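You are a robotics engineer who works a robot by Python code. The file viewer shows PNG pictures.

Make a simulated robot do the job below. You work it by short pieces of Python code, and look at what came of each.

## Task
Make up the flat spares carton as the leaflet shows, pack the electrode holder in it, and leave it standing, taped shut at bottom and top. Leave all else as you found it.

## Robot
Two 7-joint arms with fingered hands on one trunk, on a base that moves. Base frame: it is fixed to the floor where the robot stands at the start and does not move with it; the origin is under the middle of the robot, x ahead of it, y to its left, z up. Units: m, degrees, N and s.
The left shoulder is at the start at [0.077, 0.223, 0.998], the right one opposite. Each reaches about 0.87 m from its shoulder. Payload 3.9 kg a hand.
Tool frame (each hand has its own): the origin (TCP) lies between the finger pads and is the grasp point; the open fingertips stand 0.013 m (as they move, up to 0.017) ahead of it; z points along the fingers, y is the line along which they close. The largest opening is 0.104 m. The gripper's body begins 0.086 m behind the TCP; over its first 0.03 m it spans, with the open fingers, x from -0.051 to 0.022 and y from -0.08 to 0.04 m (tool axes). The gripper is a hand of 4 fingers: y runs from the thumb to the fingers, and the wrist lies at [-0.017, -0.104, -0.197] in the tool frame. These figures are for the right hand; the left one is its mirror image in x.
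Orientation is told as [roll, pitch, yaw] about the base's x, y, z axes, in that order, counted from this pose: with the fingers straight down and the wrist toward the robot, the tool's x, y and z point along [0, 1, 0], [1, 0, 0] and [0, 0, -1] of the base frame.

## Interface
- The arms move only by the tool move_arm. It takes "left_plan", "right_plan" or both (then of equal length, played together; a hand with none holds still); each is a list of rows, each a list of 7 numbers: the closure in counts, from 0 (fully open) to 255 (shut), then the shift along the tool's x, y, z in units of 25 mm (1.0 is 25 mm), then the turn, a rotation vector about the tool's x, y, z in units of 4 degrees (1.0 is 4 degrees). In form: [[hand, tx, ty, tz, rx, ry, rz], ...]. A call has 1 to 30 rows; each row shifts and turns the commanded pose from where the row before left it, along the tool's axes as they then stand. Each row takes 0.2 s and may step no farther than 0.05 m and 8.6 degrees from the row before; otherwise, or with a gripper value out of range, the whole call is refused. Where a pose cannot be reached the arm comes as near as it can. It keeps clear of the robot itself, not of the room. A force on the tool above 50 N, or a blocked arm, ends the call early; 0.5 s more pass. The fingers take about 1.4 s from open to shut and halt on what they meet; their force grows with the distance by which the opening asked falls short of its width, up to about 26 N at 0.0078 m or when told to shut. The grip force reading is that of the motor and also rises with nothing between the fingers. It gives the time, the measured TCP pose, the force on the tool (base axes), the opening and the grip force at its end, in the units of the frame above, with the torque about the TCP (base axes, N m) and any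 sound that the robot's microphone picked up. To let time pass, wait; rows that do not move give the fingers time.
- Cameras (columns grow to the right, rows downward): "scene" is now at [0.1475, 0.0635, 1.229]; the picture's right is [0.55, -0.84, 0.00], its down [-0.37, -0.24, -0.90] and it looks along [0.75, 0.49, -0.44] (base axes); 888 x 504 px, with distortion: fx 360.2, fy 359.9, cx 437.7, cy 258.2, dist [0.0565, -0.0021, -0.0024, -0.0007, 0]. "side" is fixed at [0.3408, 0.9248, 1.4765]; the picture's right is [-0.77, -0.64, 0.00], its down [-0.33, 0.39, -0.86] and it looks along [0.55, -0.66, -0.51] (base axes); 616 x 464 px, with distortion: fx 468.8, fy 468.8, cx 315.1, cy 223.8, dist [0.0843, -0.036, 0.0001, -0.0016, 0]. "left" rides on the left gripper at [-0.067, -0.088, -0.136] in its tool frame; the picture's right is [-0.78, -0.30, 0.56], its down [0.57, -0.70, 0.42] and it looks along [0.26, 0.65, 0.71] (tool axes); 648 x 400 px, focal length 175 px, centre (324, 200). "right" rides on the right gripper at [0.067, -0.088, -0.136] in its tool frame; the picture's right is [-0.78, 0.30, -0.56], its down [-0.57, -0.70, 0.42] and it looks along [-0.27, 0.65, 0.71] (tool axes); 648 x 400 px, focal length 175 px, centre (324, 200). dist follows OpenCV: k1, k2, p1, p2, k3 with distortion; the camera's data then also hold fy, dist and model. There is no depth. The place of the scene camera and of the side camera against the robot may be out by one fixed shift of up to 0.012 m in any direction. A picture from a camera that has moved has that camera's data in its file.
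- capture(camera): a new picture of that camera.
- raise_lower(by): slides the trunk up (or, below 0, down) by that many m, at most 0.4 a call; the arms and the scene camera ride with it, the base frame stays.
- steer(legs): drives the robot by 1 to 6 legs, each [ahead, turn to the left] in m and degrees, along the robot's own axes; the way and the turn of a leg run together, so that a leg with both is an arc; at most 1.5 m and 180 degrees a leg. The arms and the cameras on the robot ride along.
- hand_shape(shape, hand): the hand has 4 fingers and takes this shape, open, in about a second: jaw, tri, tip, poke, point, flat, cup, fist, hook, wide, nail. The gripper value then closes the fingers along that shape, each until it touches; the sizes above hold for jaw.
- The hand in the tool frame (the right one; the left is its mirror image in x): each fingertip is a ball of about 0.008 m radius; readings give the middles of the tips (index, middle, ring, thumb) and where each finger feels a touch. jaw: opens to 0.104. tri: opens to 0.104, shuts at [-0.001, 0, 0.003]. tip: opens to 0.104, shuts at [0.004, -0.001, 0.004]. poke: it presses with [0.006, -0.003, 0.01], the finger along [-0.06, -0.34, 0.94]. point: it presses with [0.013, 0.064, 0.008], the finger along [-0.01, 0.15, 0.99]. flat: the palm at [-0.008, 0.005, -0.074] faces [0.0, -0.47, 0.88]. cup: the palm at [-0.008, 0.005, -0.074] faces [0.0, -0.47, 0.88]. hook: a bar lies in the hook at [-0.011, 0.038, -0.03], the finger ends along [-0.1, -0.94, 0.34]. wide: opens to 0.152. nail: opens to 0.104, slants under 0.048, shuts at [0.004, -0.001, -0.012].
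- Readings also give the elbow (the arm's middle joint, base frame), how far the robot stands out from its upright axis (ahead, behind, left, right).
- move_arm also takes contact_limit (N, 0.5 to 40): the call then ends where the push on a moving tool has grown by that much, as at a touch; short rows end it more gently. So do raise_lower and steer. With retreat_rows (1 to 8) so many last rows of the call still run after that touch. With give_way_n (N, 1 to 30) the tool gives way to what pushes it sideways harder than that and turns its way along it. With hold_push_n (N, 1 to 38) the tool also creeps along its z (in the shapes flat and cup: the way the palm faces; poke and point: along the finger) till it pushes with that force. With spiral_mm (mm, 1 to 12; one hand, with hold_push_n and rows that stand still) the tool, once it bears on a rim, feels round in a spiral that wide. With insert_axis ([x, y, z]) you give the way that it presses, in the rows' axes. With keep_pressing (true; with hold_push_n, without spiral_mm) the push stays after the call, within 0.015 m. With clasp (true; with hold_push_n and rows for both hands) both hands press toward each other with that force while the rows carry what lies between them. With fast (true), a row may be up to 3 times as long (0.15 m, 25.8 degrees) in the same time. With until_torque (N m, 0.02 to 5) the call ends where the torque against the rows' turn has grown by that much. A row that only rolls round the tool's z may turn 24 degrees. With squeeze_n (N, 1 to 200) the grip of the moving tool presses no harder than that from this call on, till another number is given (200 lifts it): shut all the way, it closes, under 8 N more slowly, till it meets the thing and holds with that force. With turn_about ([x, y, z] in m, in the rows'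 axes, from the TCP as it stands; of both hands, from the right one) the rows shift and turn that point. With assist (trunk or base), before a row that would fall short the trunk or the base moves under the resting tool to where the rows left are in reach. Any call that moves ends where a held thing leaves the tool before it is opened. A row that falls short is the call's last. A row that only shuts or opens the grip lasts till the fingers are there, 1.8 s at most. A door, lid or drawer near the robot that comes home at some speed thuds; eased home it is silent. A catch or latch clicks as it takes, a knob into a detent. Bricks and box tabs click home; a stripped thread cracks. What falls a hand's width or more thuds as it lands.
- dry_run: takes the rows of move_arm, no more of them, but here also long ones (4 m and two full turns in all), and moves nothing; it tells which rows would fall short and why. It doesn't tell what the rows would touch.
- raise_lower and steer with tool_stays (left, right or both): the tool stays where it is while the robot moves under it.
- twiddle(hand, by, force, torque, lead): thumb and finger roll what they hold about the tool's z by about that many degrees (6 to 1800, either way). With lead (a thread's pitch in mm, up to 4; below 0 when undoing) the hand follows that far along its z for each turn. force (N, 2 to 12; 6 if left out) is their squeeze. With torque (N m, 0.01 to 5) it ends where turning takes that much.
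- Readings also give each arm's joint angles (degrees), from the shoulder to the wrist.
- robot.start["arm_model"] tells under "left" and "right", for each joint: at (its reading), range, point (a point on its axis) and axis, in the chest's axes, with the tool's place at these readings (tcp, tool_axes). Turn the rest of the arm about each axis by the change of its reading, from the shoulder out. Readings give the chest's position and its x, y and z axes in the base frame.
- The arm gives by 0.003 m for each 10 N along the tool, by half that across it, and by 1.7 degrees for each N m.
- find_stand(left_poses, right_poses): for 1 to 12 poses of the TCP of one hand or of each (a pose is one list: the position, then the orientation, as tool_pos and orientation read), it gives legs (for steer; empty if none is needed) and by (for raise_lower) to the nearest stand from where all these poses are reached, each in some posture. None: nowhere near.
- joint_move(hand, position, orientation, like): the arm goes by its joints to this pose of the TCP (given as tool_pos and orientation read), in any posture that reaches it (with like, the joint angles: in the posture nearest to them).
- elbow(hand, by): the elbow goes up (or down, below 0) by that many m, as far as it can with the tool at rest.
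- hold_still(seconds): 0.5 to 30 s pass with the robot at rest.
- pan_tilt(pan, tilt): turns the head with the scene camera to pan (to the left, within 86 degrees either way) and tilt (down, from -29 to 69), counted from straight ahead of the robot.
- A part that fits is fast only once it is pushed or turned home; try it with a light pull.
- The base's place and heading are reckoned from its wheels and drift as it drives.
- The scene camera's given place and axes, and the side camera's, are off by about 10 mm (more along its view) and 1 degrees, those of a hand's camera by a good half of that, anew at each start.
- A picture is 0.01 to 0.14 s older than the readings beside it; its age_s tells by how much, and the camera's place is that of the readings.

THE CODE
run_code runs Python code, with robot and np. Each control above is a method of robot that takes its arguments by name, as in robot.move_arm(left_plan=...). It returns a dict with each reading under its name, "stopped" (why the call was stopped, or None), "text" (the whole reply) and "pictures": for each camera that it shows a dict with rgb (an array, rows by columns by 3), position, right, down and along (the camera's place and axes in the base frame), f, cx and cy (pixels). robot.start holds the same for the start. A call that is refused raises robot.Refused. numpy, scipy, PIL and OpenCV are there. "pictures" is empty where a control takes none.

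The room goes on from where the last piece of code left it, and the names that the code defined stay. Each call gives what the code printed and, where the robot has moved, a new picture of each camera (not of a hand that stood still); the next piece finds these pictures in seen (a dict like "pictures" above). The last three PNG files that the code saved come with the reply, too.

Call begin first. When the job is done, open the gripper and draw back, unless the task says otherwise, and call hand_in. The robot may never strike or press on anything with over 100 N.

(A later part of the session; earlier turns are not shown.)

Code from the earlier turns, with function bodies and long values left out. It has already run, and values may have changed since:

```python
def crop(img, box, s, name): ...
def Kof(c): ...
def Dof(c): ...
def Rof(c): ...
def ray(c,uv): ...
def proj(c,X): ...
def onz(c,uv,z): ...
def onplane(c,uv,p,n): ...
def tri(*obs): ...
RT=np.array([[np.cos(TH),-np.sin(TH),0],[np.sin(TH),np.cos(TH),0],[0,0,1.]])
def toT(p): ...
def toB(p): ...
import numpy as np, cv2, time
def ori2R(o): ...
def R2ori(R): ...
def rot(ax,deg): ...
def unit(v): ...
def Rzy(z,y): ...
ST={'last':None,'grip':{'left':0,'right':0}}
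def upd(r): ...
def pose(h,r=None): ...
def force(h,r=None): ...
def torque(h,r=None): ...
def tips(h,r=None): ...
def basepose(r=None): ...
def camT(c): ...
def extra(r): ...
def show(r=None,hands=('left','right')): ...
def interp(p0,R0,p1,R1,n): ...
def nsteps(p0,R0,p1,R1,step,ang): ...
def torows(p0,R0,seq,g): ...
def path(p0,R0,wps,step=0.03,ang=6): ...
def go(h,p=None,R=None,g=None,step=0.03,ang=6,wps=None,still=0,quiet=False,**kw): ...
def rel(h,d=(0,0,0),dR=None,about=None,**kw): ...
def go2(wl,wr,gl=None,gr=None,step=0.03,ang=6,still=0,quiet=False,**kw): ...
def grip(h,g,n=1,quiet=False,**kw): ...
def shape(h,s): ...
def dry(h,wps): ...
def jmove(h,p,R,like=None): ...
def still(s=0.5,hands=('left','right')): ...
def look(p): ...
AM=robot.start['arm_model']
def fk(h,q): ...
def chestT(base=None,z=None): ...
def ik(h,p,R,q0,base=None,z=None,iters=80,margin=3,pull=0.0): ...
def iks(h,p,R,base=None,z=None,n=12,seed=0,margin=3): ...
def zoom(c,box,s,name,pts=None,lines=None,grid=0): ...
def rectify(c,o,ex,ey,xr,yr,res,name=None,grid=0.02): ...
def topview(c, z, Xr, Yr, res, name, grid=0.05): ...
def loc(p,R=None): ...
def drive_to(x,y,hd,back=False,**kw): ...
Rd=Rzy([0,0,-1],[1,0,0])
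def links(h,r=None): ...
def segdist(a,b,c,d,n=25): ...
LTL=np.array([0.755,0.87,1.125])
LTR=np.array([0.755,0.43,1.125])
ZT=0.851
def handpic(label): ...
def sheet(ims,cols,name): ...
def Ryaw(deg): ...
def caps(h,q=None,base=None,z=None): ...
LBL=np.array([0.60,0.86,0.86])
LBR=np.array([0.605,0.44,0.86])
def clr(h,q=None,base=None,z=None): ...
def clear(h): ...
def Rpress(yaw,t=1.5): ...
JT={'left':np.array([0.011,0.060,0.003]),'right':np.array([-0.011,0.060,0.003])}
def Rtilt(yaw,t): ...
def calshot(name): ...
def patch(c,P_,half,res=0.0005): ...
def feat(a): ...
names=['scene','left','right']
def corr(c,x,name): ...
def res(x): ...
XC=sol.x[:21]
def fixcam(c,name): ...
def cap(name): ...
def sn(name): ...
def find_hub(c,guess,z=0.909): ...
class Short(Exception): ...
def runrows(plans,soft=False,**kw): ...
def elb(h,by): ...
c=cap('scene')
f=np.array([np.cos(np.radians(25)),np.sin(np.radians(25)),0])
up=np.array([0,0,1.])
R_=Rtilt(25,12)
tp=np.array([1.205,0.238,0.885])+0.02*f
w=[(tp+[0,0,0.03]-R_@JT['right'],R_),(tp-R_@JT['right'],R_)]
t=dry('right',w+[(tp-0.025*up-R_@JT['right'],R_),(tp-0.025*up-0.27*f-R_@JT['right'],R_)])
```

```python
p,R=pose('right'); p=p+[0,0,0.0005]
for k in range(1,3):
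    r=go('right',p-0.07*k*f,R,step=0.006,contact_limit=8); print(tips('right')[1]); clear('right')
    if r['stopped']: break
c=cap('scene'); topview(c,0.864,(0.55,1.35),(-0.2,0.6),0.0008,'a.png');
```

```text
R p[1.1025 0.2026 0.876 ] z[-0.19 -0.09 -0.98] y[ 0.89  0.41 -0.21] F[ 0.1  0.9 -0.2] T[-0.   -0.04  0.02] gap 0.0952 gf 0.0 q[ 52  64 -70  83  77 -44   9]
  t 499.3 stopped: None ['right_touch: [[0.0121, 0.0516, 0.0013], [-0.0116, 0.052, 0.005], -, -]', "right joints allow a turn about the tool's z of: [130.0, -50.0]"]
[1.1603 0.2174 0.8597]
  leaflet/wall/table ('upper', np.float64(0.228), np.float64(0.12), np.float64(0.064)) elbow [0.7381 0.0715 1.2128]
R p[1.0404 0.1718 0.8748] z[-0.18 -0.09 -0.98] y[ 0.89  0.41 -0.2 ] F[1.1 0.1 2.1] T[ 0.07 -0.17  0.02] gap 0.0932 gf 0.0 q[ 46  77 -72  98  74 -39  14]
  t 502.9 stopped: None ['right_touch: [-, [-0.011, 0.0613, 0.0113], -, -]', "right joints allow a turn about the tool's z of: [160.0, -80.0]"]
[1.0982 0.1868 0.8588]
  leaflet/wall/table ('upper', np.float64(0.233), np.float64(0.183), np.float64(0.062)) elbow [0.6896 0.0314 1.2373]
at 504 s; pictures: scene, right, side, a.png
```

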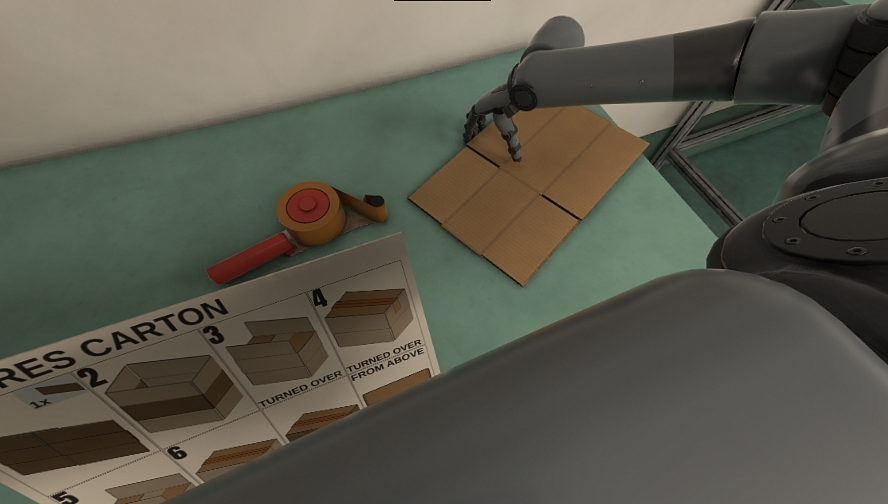

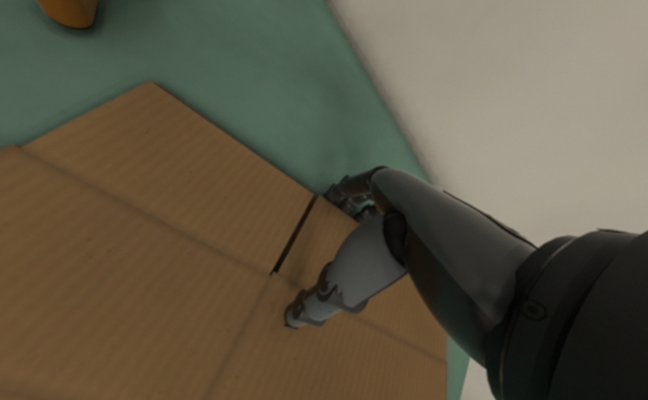

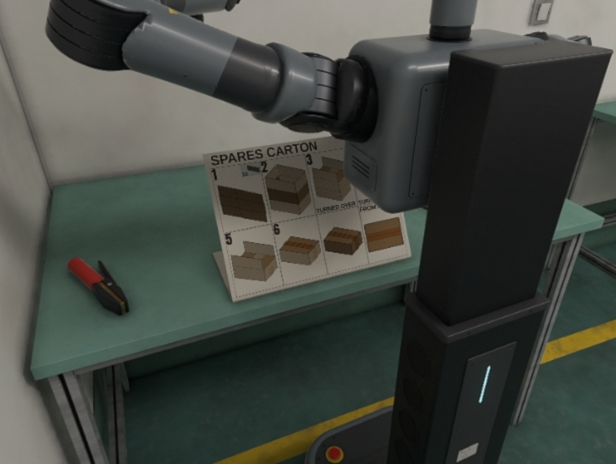

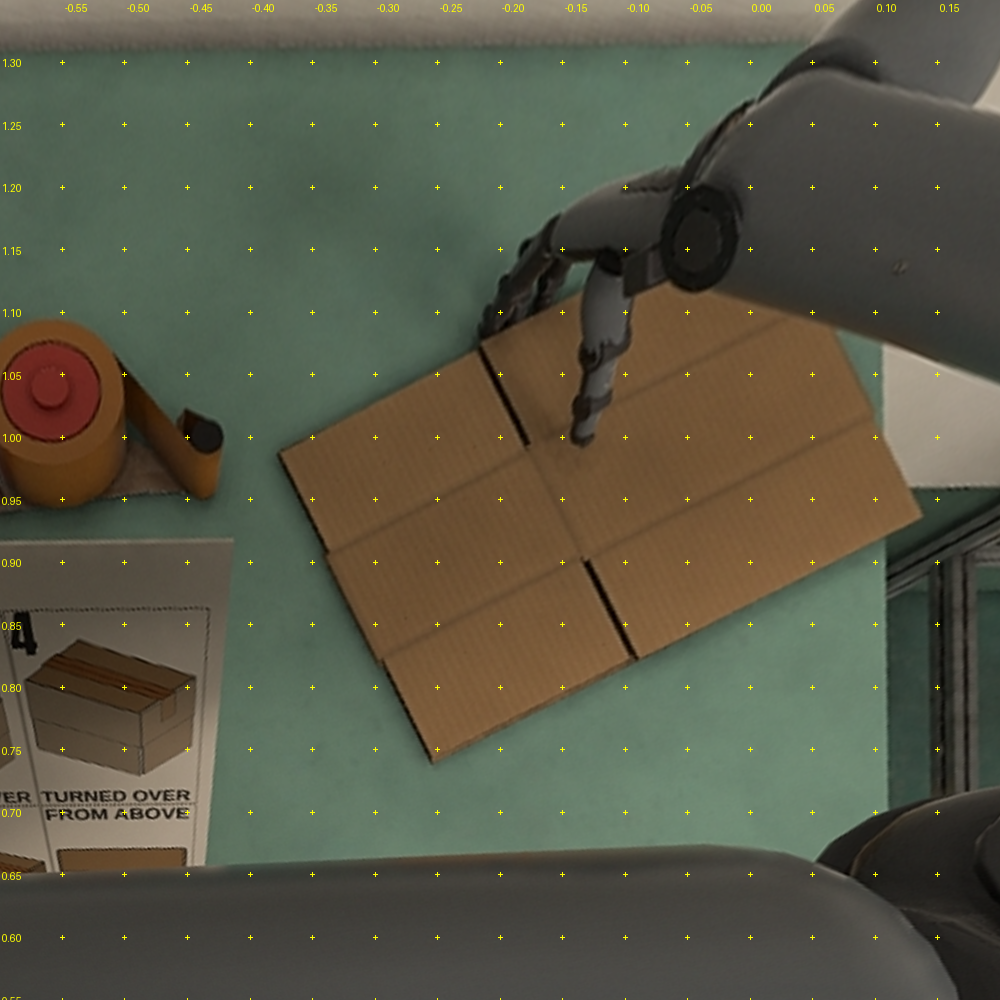

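```python
p,R=pose('right'); p=p+[0,0,0.0005]
d=unit([-0.89,-0.46,0])
for k in range(1,3):
    r=go('right',p+0.075*k*d,R,step=0.006,contact_limit=8); print(tips('right')[1]); clear('right')
    if r['stopped']: break
rel('right',0.008*f+0.03*up,quiet=True)
go('right',[0.98,0.05,1.08],Ryaw(10))
r=upd(robot.raise_lower(by=0.12))
c=cap('right'); topview(c,0.864,(0.5,1.2),(-0.3,0.5),0.0008,'a.png');
```

```text
R p[0.9726 0.1369 0.8754] z[-0.19 -0.09 -0.98] y[ 0.89  0.41 -0.21] F[0.6 0.9 1.1] T[-0.01 -0.05  0.01] gap 0.0932 gf 0.0 q[ 39  90 -71 110  73 -32  16]
  t 509.2 stopped: None ['right_touch: [[0.0119, 0.0513, 0.0028], [-0.0116, 0.0578, 0.0093], -, -]', "right joints allow a turn about the tool's z of: [160.0, -170.0]"]
[1.0303 0.1517 0.8591]
  leaflet/wall/table ('upper', np.float64(0.234), np.float64(0.25), np.float64(0.063)) elbow [0.6387 0.0067 1.2719]
R p[0.9087 0.1036 0.8741] z[-0.18 -0.09 -0.98] y[ 0.89  0.41 -0.2 ] F[0.8 0.8 1.3] T[ 0.05 -0.07  0.02] gap 0.095 gf 0.1 q[ 32 101 -73 118  72 -23  15]
  t 513.1 stopped: None ['right_touch: [[0.0122, 0.0476, 0.0018], [-0.0116, 0.0626, 0.0122], -, -]', "right joints allow a turn about the tool's z of: [0.0, 0.0]"]
[0.9664 0.1186 0.858 ]
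  leaflet/wall/table ('upper', np.float64(0.235), np.float64(0.314), np.float64(0.062)) elbow [ 0.5966 -0.001   1.3115]
R p[0.9812 0.0516 1.0797] z[-0.  0. -1.] y[ 0.98  0.18 -0.  ] F[ 0.4 -0.1  1.1] T[ 0.01  0.02 -0.01] gap 0.0948 gf 0.1 q[ 44 118 -60 118 102 -32   9]
  t 516.7 stopped: None ["right joints allow a turn about the tool's z of: [150.0, -180.0]"]
at 520 s; pictures: scene, right, left, side, a.png
```

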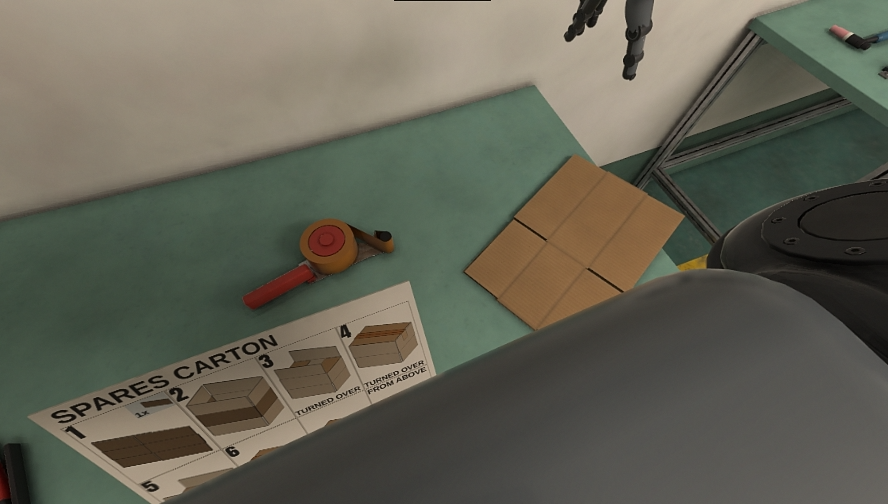

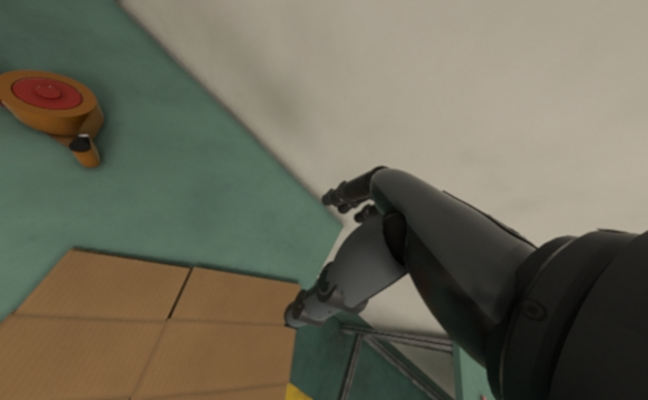

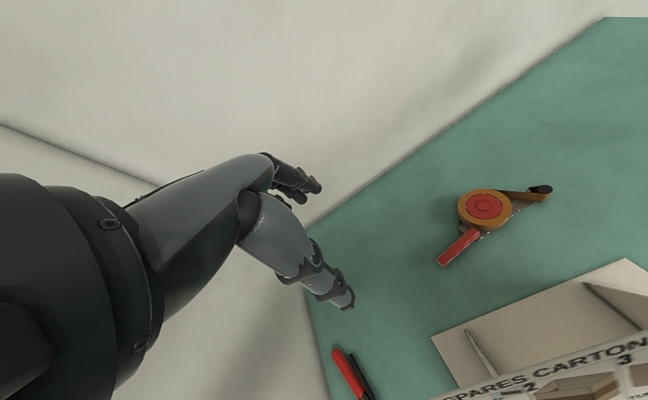

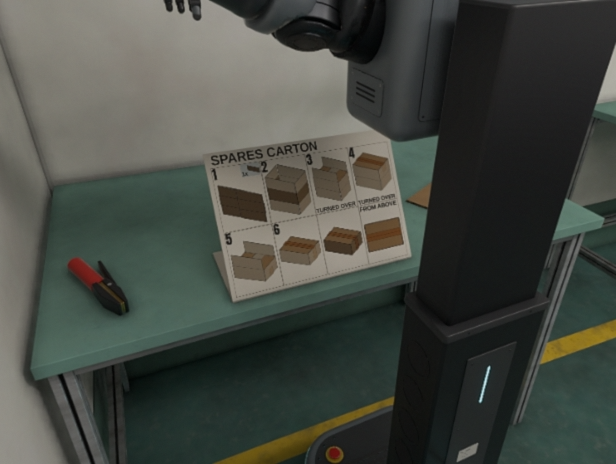

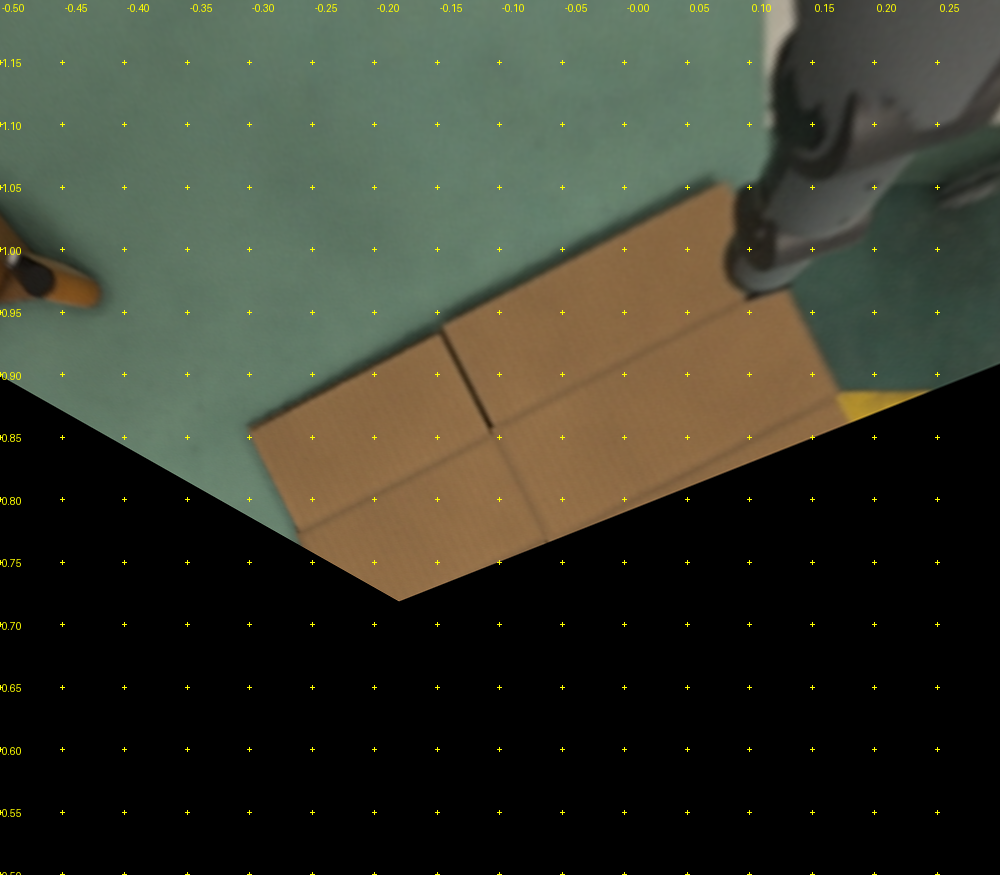

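```python
r=upd(robot.steer(legs=[[-0.35,0]])); print(basepose(),r['stopped'])
for h,s in (('right',-1),('left',1)):
    p,R=loc([0.56,0.27*s,-0.15],Rd)
    sols=iks(h,p,R,n=25)
    sols=[x for x in sols if x[1][5]<-20 and x[2][3][2]<ST['last']['chest position'][2]]
    print([(round(m),q.round().tolist()) for m,q,_ in sols[:3]])
    jmove(h,p,R,like=sols[0][1]); clear(h)
```

```text
[0.1085 0.4885 2.6   ] None
[(19, [25.0, 56.0, -11.0, 125.0, 46.0, -92.0, 41.0]), (19, [25.0, 58.0, -12.0, 125.0, 47.0, -91.0, 42.0]), (19, [25.0, 59.0, -13.0, 125.0, 48.0, -90.0, 43.0])]
R p[0.6804 0.2438 1.236 ] z[-0. -0. -1.] y[ 1.    0.05 -0.  ] F[-0.1  0.2 -0.7] T[ 0.   -0.02 -0.02] gap 0.0949 gf 0.1 q[ 25  56 -12 125  46 -92  41]
  leaflet/wall/table ('palm', np.float64(0.241), np.float64(0.559), np.float64(0.432)) elbow [0.3326 0.0509 1.2523]
[(19, [25.0, 56.0, -11.0, 125.0, 46.0, -92.0, 41.0]), (19, [25.0, 58.0, -12.0, 125.0, 47.0, -91.0, 42.0]), (19, [25.0, 59.0, -13.0, 125.0, 48.0, -90.0, 43.0])]
L p[0.6547 0.7848 1.2348] z[ 0.   -0.01 -1.  ] y[1.   0.05 0.  ] F[-0.2 -0.3 -0.3] T[-0.03  0.02 -0.01] gap 0.1015 gf 0.1 q[ 24  56 -11 125  46 -91  41]
  leaflet/wall/table ('palm', np.float64(0.17), np.float64(0.197), np.float64(0.432)) elbow [0.2855 0.9479 1.2546]
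at 532 s; pictures: scene, right, left, side
```

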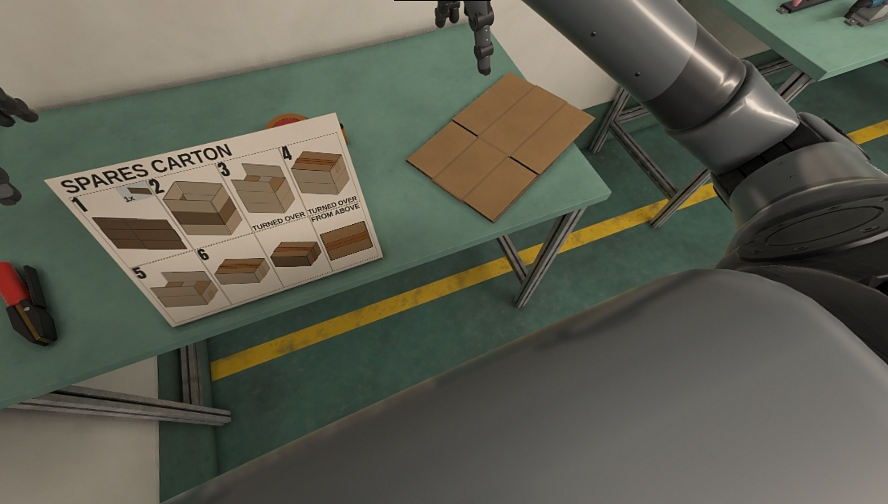

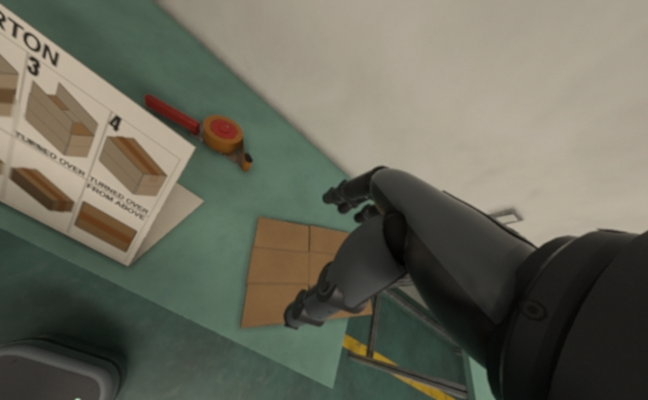

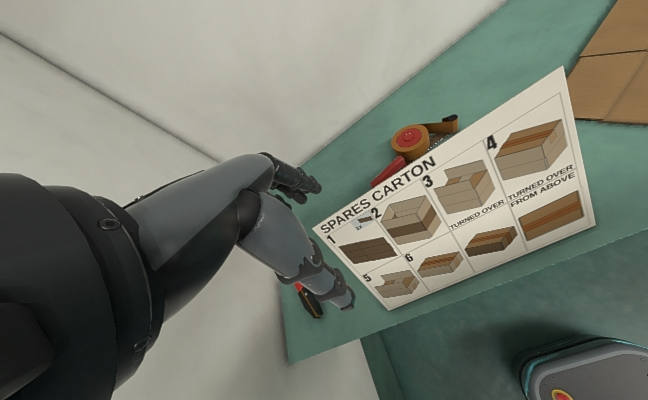

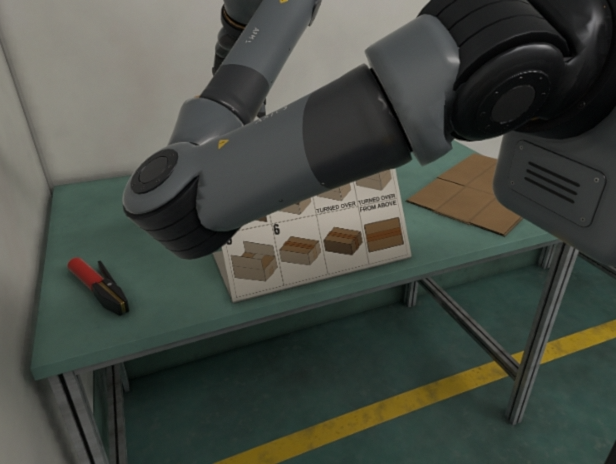

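```python
r=drive_to(0.10,-0.322,27)
b=basepose(); print(b)
r=upd(robot.steer(legs=[[0.24,float(27-b[2])]])); print(basepose(),r['stopped'],extra(r))
look([0.85,0.08,0.86])
c=cap('scene'); topview(c,0.857,(0.5,1.35),(-0.3,0.8),0.0009,'a.png');
```

```text
[[0, -93.21039330778419], [0.810638364701994, 0], [0, 117.6103933077842]] [ 0.0549 -0.3186 26.1   ] None []
[ 0.0549 -0.3186 26.1   ]
[ 0.273  -0.2104 27.1   ] None []
at 553 s; pictures: scene, right, left, side, a.png
```

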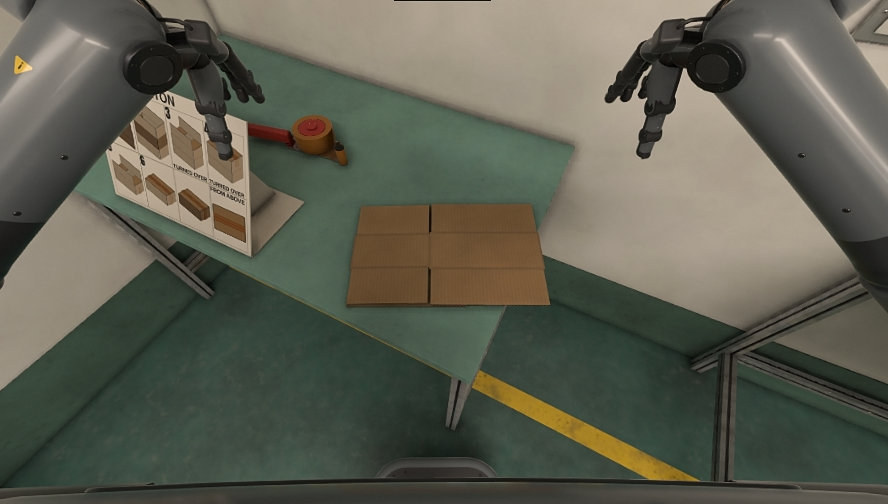

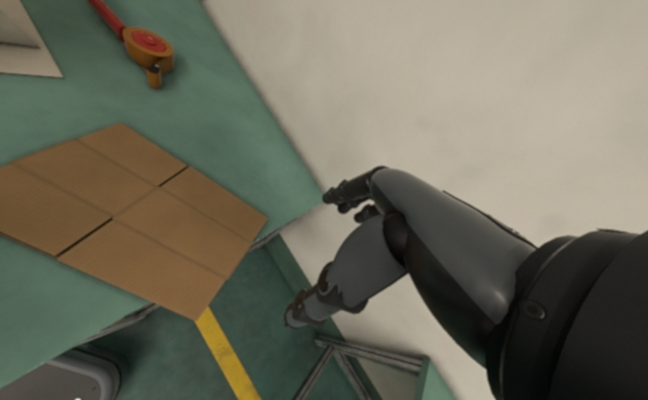

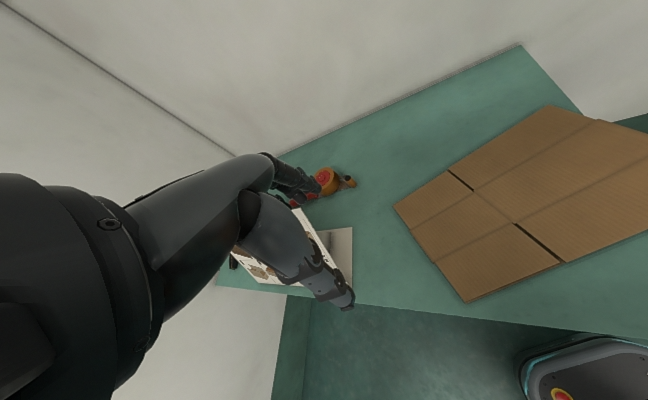

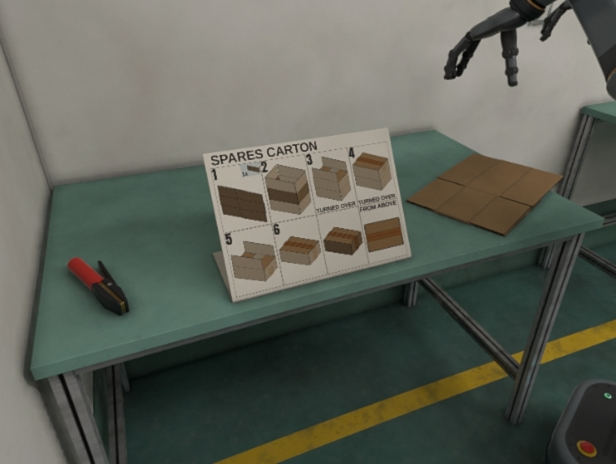

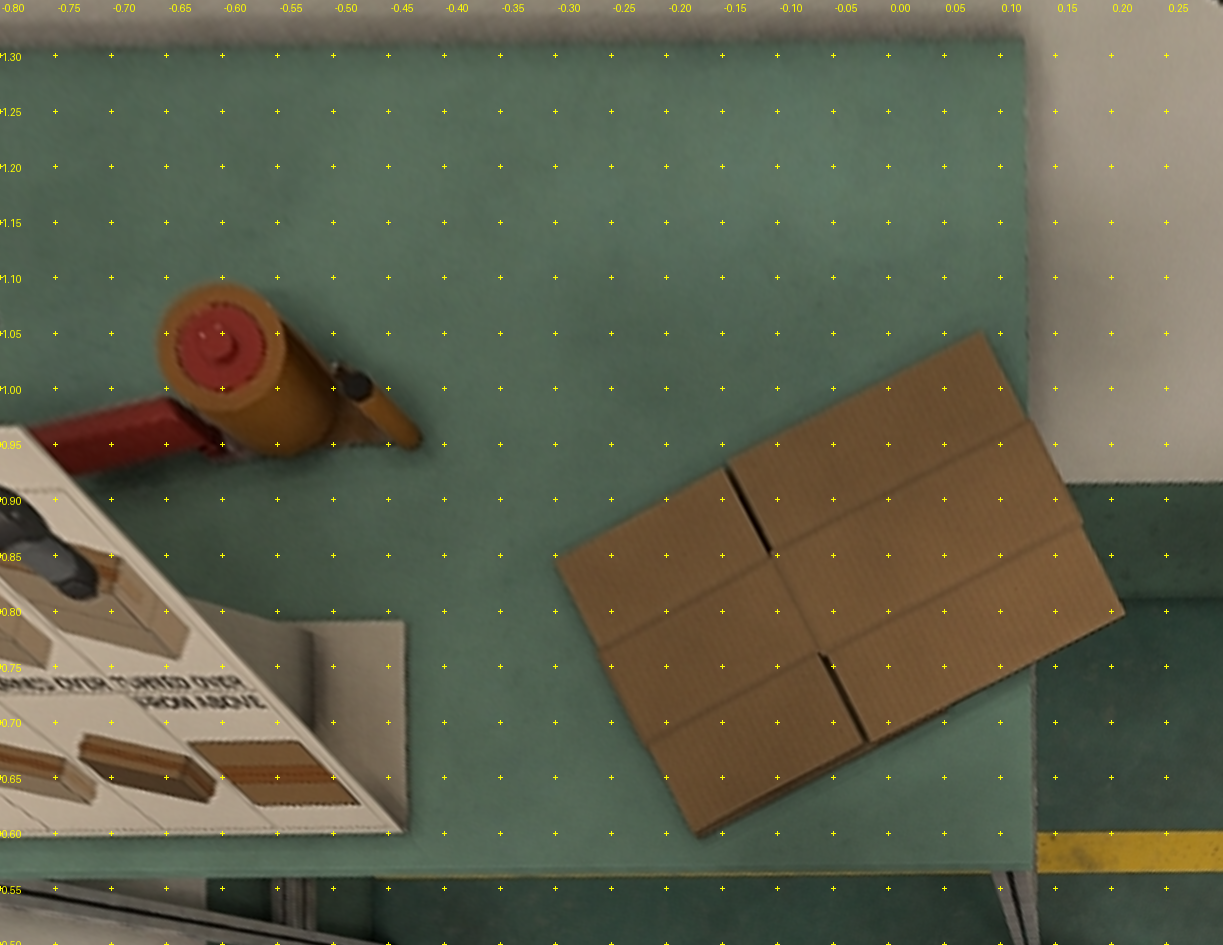

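```python
RTAB=RT.copy()      # bench -> base
def b2t(p): return np.array(p,float)@RTAB
def t2b(p): return np.array(p,float)@RTAB.T
TH=0.0; RT=np.eye(3)
DRIFT=np.array([0.008,0.008,0])   # odometry -> bench offset
def clr(h,q=None,base=None,z=None):
    C={k:(b2t(a)+DRIFT,b2t(b)+DRIFT,r) for k,(a,b,r) in caps(h,q,base,z).items()}; out={}
    for k,(a,b,r) in C.items():
        out[k]=min(segdist(a,b,LTL,LTR),segdist(a,b,LTR,LBR),segdist(a,b,LTL,LBL))-r
    k=min(out,key=out.get)
    wall=min(min(1.205-max(a[1],b[1]),1.32-max(a[0],b[0]))-r for a,b,r in C.values())
    tab=1;tk=''
    for kk,(a,b,r) in C.items():
        for x in np.linspace(a,b,8):
            dd=np.linalg.norm([max(0.575-x[0],0),max(-0.12-x[1],0),max(x[2]-ZT,0.81-x[2],0)])-r
            if dd<tab: tab,tk=dd,kk
    return k,round(float(out[k]),3),round(float(wall),3),tk,round(float(tab),3)
def fixcam(c,name):
    if name not in names: return c
    x=XC.copy(); x[18:21]=rot('z',basepose()[2]-2.8)@XC[18:21]; return corr(c,x,name)
print(basepose()); show(); clear('left'); clear('right')
c=cap('scene'); topview(c,0.863,(0.4,1.1),(-0.7,0.2),0.0007,'a.png');
```

```text
[ 0.1422 -0.3139 -0.9   ]
L p[ 0.7064 -0.046   1.2361] z[-0. -0. -1.] y[ 1.   -0.01 -0.  ] F[0.5 0.5 0.3] T[ 0.01 -0.01 -0.03] gap 0.1015 gf 0.1 q[ 24  56 -11 125  46 -91  41]
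R p[ 0.701  -0.5866  1.2371] z[-0.  0. -1.] y[ 1.   -0.01 -0.  ] F[0.3 0.2 0.5] T[0.01 0.   0.  ] gap 0.0949 gf 0.0 q[ 25  56 -12 125  46 -92  41]
  leaflet/wall/table ('palm', 0.198, 0.605, 'palm', 0.431) elbow [0.3474 0.1338 1.255 ]
  leaflet/wall/table ('cam', 0.621, 0.347, 'palm', 0.436) elbow [ 0.3381 -0.7649  1.2537]
at 555 s; pictures: a.png
```

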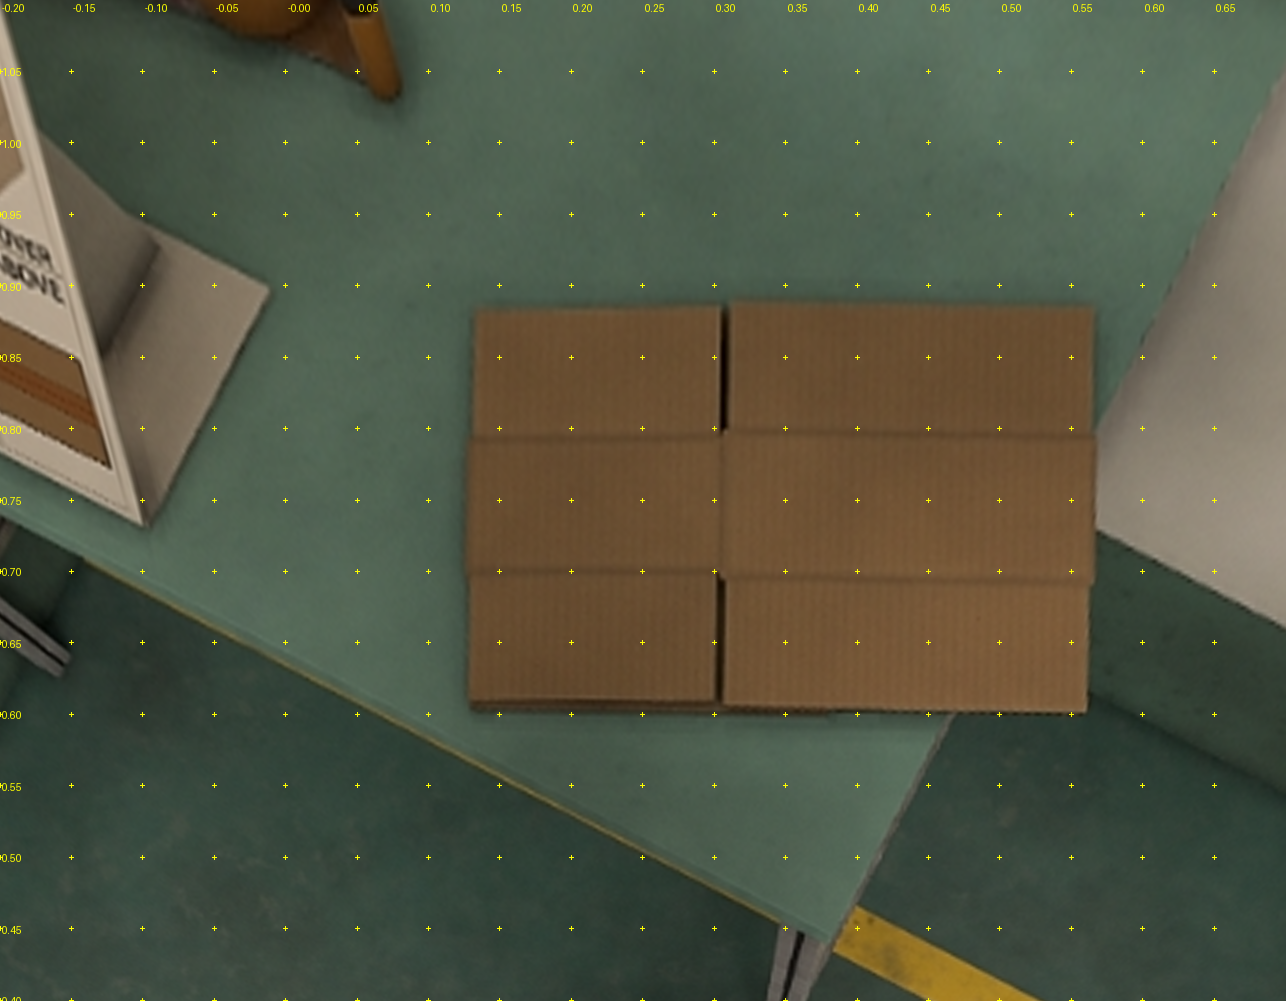

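```python
CL,CW,CH,CF=0.258,0.178,0.102,0.089
yL=-0.128; xm=0.746
def corner(th):  # right corner centre while opening
    t=np.radians(th); return np.array([xm,yL-CL-0.002-CW*np.cos(t),ZT+0.004+CW*np.sin(t)])
def Rgroove(yaw,dn):  # tool z points along yaw, dn degrees below level, thumb below
    return Ryaw(yaw)@rot('x',-(90-dn))
print(Rgroove(90,20))
b0=basepose()
for dx in (0,0.04):
  for zc in (1.05,1.15,1.25):
    for yaw in (60,75,90):
        out=[]; q=None
        for th,dn in ((3,20),(45,35),(90,50),(115,58)):
            R_=Rgroove(yaw,dn); p=corner(th)-R_[:,2]*0.008
            if q is None:
                s=iks('right',p,R_,base=b0+[dx,0,0],z=zc,n=8)
                s=[x for x in s if x[1][5]<0]
                if not s: break
                q=s[0][1]
            q,e,pts=ik('right',p,R_,q,base=b0+[dx,0,0],z=zc)
            rg=np.array(AM['right']['range']); out.append((round(e*1000),round(np.minimum(q-rg[:,0],rg[:,1]-q).min()),clr('right',q,b0+[dx,0,0],zc)[-1]))
        print(dx,zc,yaw,out,None if q is None else q.round())
```

```text
[[-1.      0.      0.    ]
 [ 0.      0.342   0.9397]
 [ 0.      0.9397 -0.342 ]]
0 1.05 60 [(0, 41, 0.085), (0, 37, 0.158), (0, 29, 0.207), (0, 31, 0.194)] [ 52.  47. -28. 113.  77. -52.   1.]
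0 1.05 75 [(0, 25, 0.081), (0, 39, 0.155), (0, 43, 0.207), (0, 43, 0.187)] [ 54.  41. -23. 101.  96. -62. -22.]
0 1.05 90 [(0, 4, 0.073), (0, 21, 0.146), (0, 34, 0.199), (0, 38, 0.171)] [ 60.  35. -19.  86. 108. -77. -40.]
0 1.15 60 [(0, 35, 0.085), (0, 43, 0.158), (0, 28, 0.207), (0, 30, 0.208)] [ 44.  49. -36. 114.  73. -40.  -3.]
0 1.15 75 [(0, 16, 0.081), (0, 38, 0.155), (0, 43, 0.207), (0, 42, 0.208)] [ 44.  39. -25. 102.  93. -57. -31.]
0 1.15 90 [] None
0 1.25 60 [(0, 21, 0.085), (0, 43, 0.158), (0, 33, 0.207), (0, 35, 0.208)] [ 34.  43. -39. 109.  70. -35. -13.]
0 1.25 75 [] None
0 1.25 90 [] None
0.04 1.05 60 [(0, 41, 0.085), (0, 28, 0.158), (0, 20, 0.207), (0, 22, 0.186)] [ 47.  48. -25. 122.  73. -54.   7.]
0.04 1.05 75 [(0, 27, 0.081), (0, 41, 0.155), (0, 33, 0.207), (0, 32, 0.191)] [ 51.  46. -23. 112.  96. -59. -17.]
0.04 1.05 90 [(0, 8, 0.073), (0, 22, 0.146), (0, 34, 0.187), (0, 39, 0.158)] [ 54.  36. -16.  98. 105. -76. -33.]
0.04 1.15 60 [(0, 34, 0.085), (0, 33, 0.158), (0, 20, 0.207), (0, 22, 0.192)] [ 31.  38. -25. 122.  63. -54.  -4.]
0.04 1.15 75 [(0, 19, 0.081), (0, 40, 0.155), (0, 33, 0.207), (0, 32, 0.208)] [ 39.  43. -26. 112.  92. -54. -26.]
0.04 1.15 90 [] None
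0.04 1.25 60 [(0, 24, 0.085), (0, 44, 0.158), (0, 25, 0.207), (0, 27, 0.208)] [ 20.  28. -24. 117.  59. -52. -19.]
0.04 1.25 75 [] None
0.04 1.25 90 [] None
at 555 s; pictures: none, as the robot has not moved
```

```python
FTm={'left':np.array([0.011,0.106,-0.019]),'right':np.array([-0.011,0.106,-0.019])}
shape('left','flat')
RL=Rtilt(-75,8); tpL=np.array([xm,yL+0.02,0.90]); pL=tpL-RL@FTm['left']
RR=Rgroove(78,20); pR=corner(3)+np.array([-0.01,-0.06,0.05])
go2([([0.66,-0.1,1.25],Ryaw(-20))],[([0.7,-0.62,1.25],Ryaw(20))],quiet=True)
r=upd(robot.raise_lower(by=-0.21)); clear('left'); clear('right'); print(r['chest position'])
print(dry('left',[(pL,RL)])); print(dry('right',[(pR,RR),(corner(3),RR),(corner(45),Rgroove(78,35)),(corner(90),Rgroove(78,50)),(corner(115),Rgroove(78,58))]))
```

```text
leaflet/wall/table ('palm', 0.165, 0.614, 'palm', 0.235) elbow [0.3397 0.1353 1.0434]
  leaflet/wall/table ('palm', 0.621, 0.335, 'palm', 0.247) elbow [ 0.3226 -0.7772  1.055 ]
[0.1407, -0.3136, 1.1796]
every row is in reach
left fingertips at the last pose, as now bent (base frame): [[0.717, -0.106, 0.907], [0.747, -0.108, 0.9], [0.77, -0.09, 0.902], [0.685, -0.077, 0.934]]
right hand would fall short: row 2 (row 2: joint 6 at its end (1 is at the shoulder); short by 0.069 m and 1.0 degrees; another posture of the arm reaches the last pose; with assist the robot looks for a place from which the rows are in reach)
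right fingertips at the last pose, as now bent (base frame): [[0.745, -0.261, 1.045], [0.768, -0.263, 1.046], [0.791, -0.27, 1.049], [0.735, -0.362, 0.984]]
at 564 s; pictures: scene, right, left, side
```

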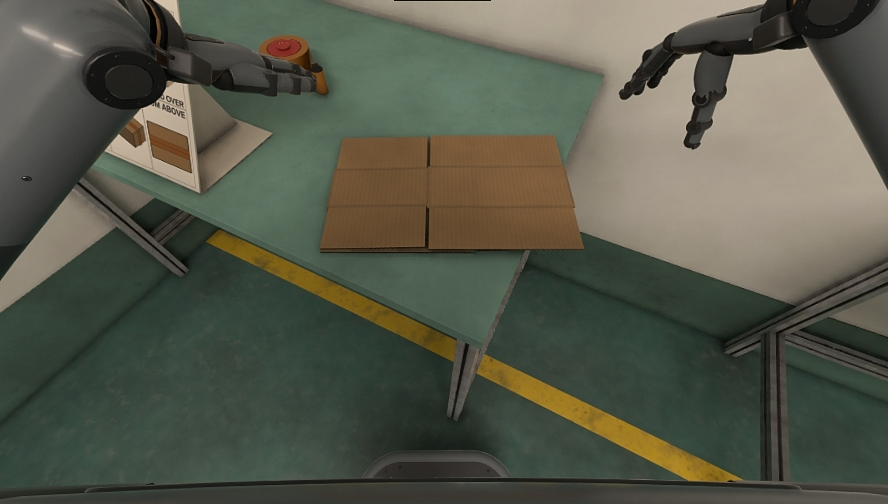

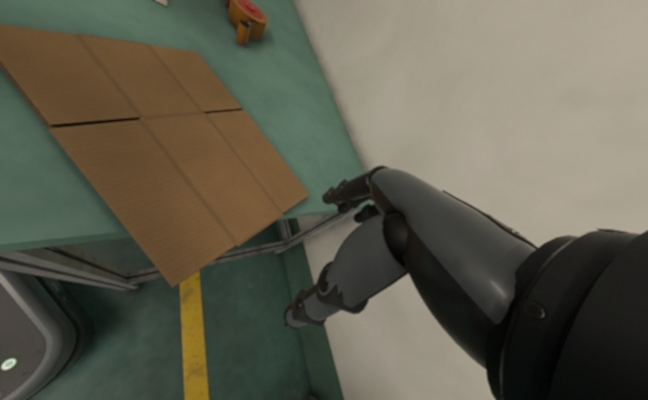

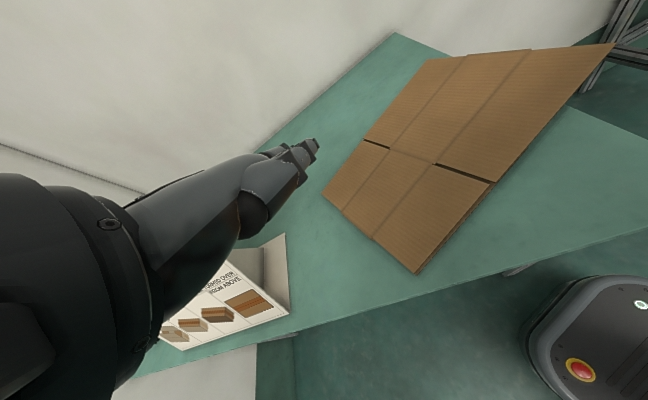

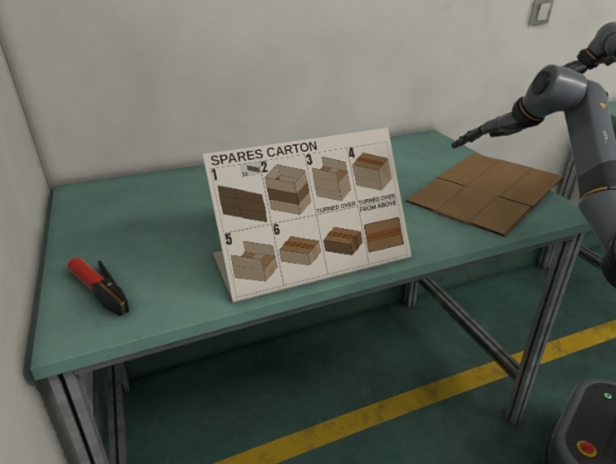

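```python
r=upd(robot.raise_lower(by=-0.06))
go('left',wps=[(pL+[0,0,0.06],RL),(pL,RL)]); clear('left')
RR=Rgroove(75,20); pR=corner(3)+np.array([-0.01,-0.06,0.03])
go('right',wps=[(pR+[0,0,0.06],Rgroove(60,45)),(pR,Rgroove(65,25))],g=240); clear('right')
elb('right',0.08)
print(dry('right',[(pR,RR),(corner(3),RR),(corner(45),Rgroove(78,35)),(corner(90),Rgroove(78,50)),(corner(115),Rgroove(78,58))]))
print(ST['last']['right_fingertips'])
```

```text
L p[ 0.706  -0.006   0.8957] z[-0.04  0.13 -0.99] y[ 0.26 -0.96 -0.13] F[0.  0.4 0. ] T[0.01 0.05 0.  ] gap 0.096 gf 0.1 q[ 30  55 -10  98  86 -94 -45]
  t 571.1 stopped: None ["left joints allow a turn about the tool's z of: [140.0, -190.0]"]
  leaflet/wall/table ('hand', 0.052, 0.609, 'palm', 0.086) elbow [0.3716 0.1259 0.9975]
R p[ 0.7349 -0.6279  0.8943] z[ 0.38  0.82 -0.42] y[0.17 0.38 0.91] F[0.2 0.4 0.7] T[-0.02 -0.03 -0.03] gap 0.0037 gf 0.1 q[ 22  28  27  69 118 -90 -78]
  t 574.8 stopped: None ["right joints allow a turn about the tool's z of: [230.0, -100.0]"]
  leaflet/wall/table ('palm', 0.709, 0.293, 'palm', 0.143) elbow [ 0.3426 -0.6803  0.9003]
elbow [ 0.3274 -0.7642  0.9756] [ 22.  55. -10.  63. 159. -77. -96.] []
every row is in reach
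right fingertips at the last pose, as now bent (base frame): [[0.743, -0.299, 1.019], [0.761, -0.303, 1.019], [0.779, -0.309, 1.022], [0.746, -0.319, 1.008]]
[[0.0076, 0.0108, 0.0042], [-0.0104, 0.0103, 0.0042], [-0.0303, 0.0106, 0.0006], [0.0004, -0.0113, 0.0036]]
at 576 s; pictures: scene, right, left, side
```

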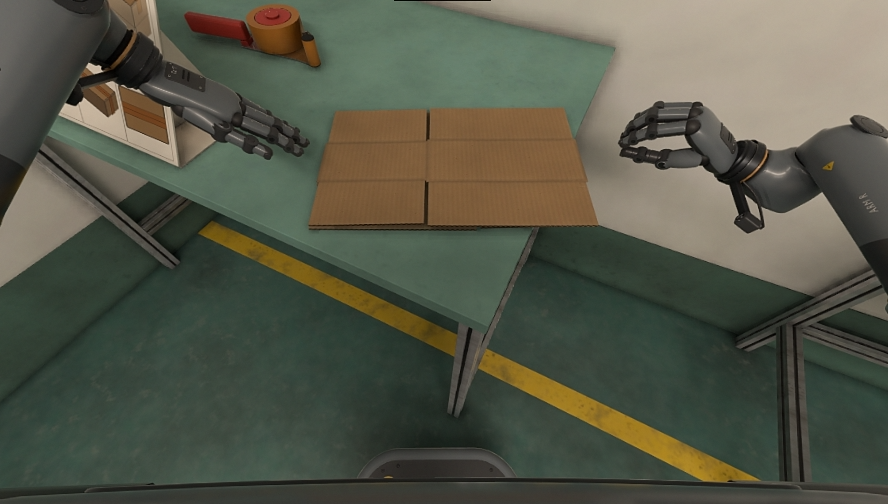

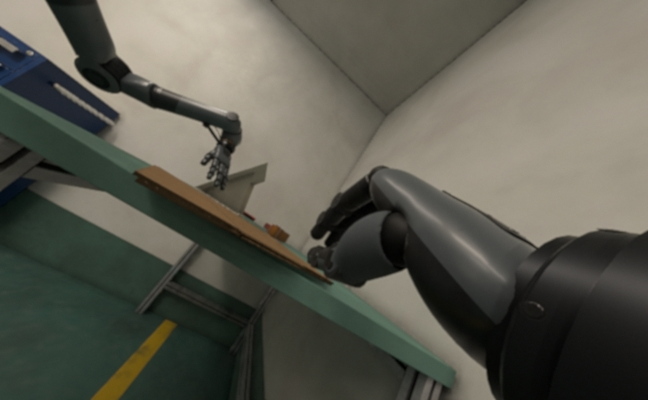

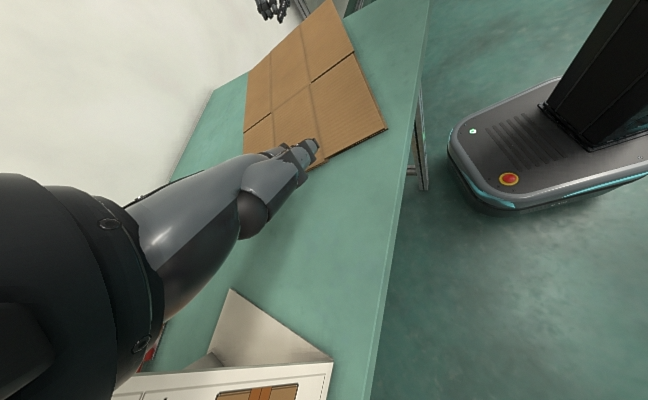

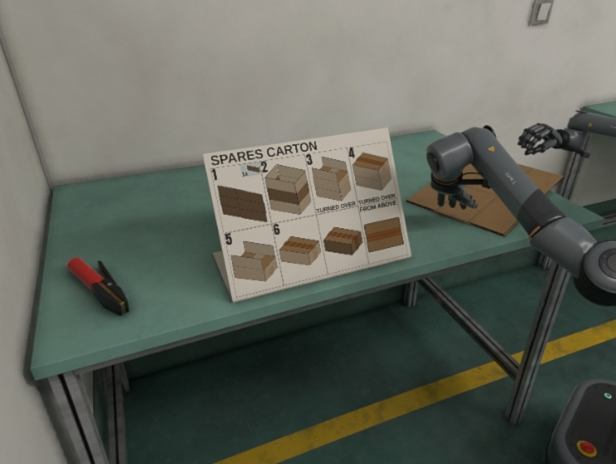

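```python
RL=Rtilt(-68,8); tpL=np.array([xm,yL+0.012,0.875])
go('left',tpL-RL@FTm['left'],RL,quiet=True)
r=rel('left',[0,0,-0.03],step=0.002,contact_limit=3); print(tips('left')); clear('left')
RR=Rgroove(75,20); pR=np.array([xm-0.004,-0.566-0.028,0.864])
go('right',pR,RR,g=249); print(tips('right')); clear('right')
c=cap('right'); rectify(c,[0,-0.566,0],[1,0,0],[0,0,1],(0.6,0.9),(0.80,0.92),0.00025,'a.png',grid=0.01);
```

```text
L p[ 0.6962 -0.0208  0.8549] z[-0.05  0.13 -0.99] y[ 0.37 -0.92 -0.14] F[0.3 0.3 2. ] T[-0.07 -0.01  0.02] gap 0.096 gf 0.0 q[ 24  54 -11 103  80 -88 -39]
  t 579.8 stopped: stopped in row 10 (left hand): the force on the tool changed by as much as was asked; the commanded pose now lies on the row's line, as far along as the tool got ['left_touch: [-, [0.0067, 0.1147, -0.0176], -, -]', "left joints allow a turn about the tool's z of: [150.0, -120.0]", "stopped in row 10 (left hand): the force on the tool changed by as much as was asked; the commanded pose now lies on the row's line, as far along as the tool got"]
[[ 0.7168 -0.1179  0.8663]
 [ 0.7464 -0.1171  0.8603]
 [ 0.7666 -0.0957  0.8616]
 [ 0.6817 -0.0935  0.8934]]
  leaflet/wall/table ('hand', 0.058, 0.608, 'palm', 0.048) elbow [0.3505 0.1268 0.9782]
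R p[ 0.7426 -0.5933  0.8649] z[ 0.25  0.91 -0.34] y[0.09 0.33 0.94] F[0.4 0.3 0.8] T[-0.03  0.05  0.02] gap 0.0013 gf 0.0 q[ 34  42  -6  42 148 -95 -97]
  t 580.7 stopped: None ['left_touch: [-, [0.0077, 0.1147, -0.0174], -, -]', "right joints allow a turn about the tool's z of: [110.0, -10.0]"]
[[ 0.7378 -0.585   0.8726]
 [ 0.755  -0.5889  0.872 ]
 [ 0.7716 -0.5987  0.8734]
 [ 0.7427 -0.5943  0.8546]]
  leaflet/wall/table ('palm', 0.689, 0.256, 'palm', 0.098) elbow [ 0.39   -0.7108  0.9604]
at 581 s; pictures: scene, right, left, side, a.png
```

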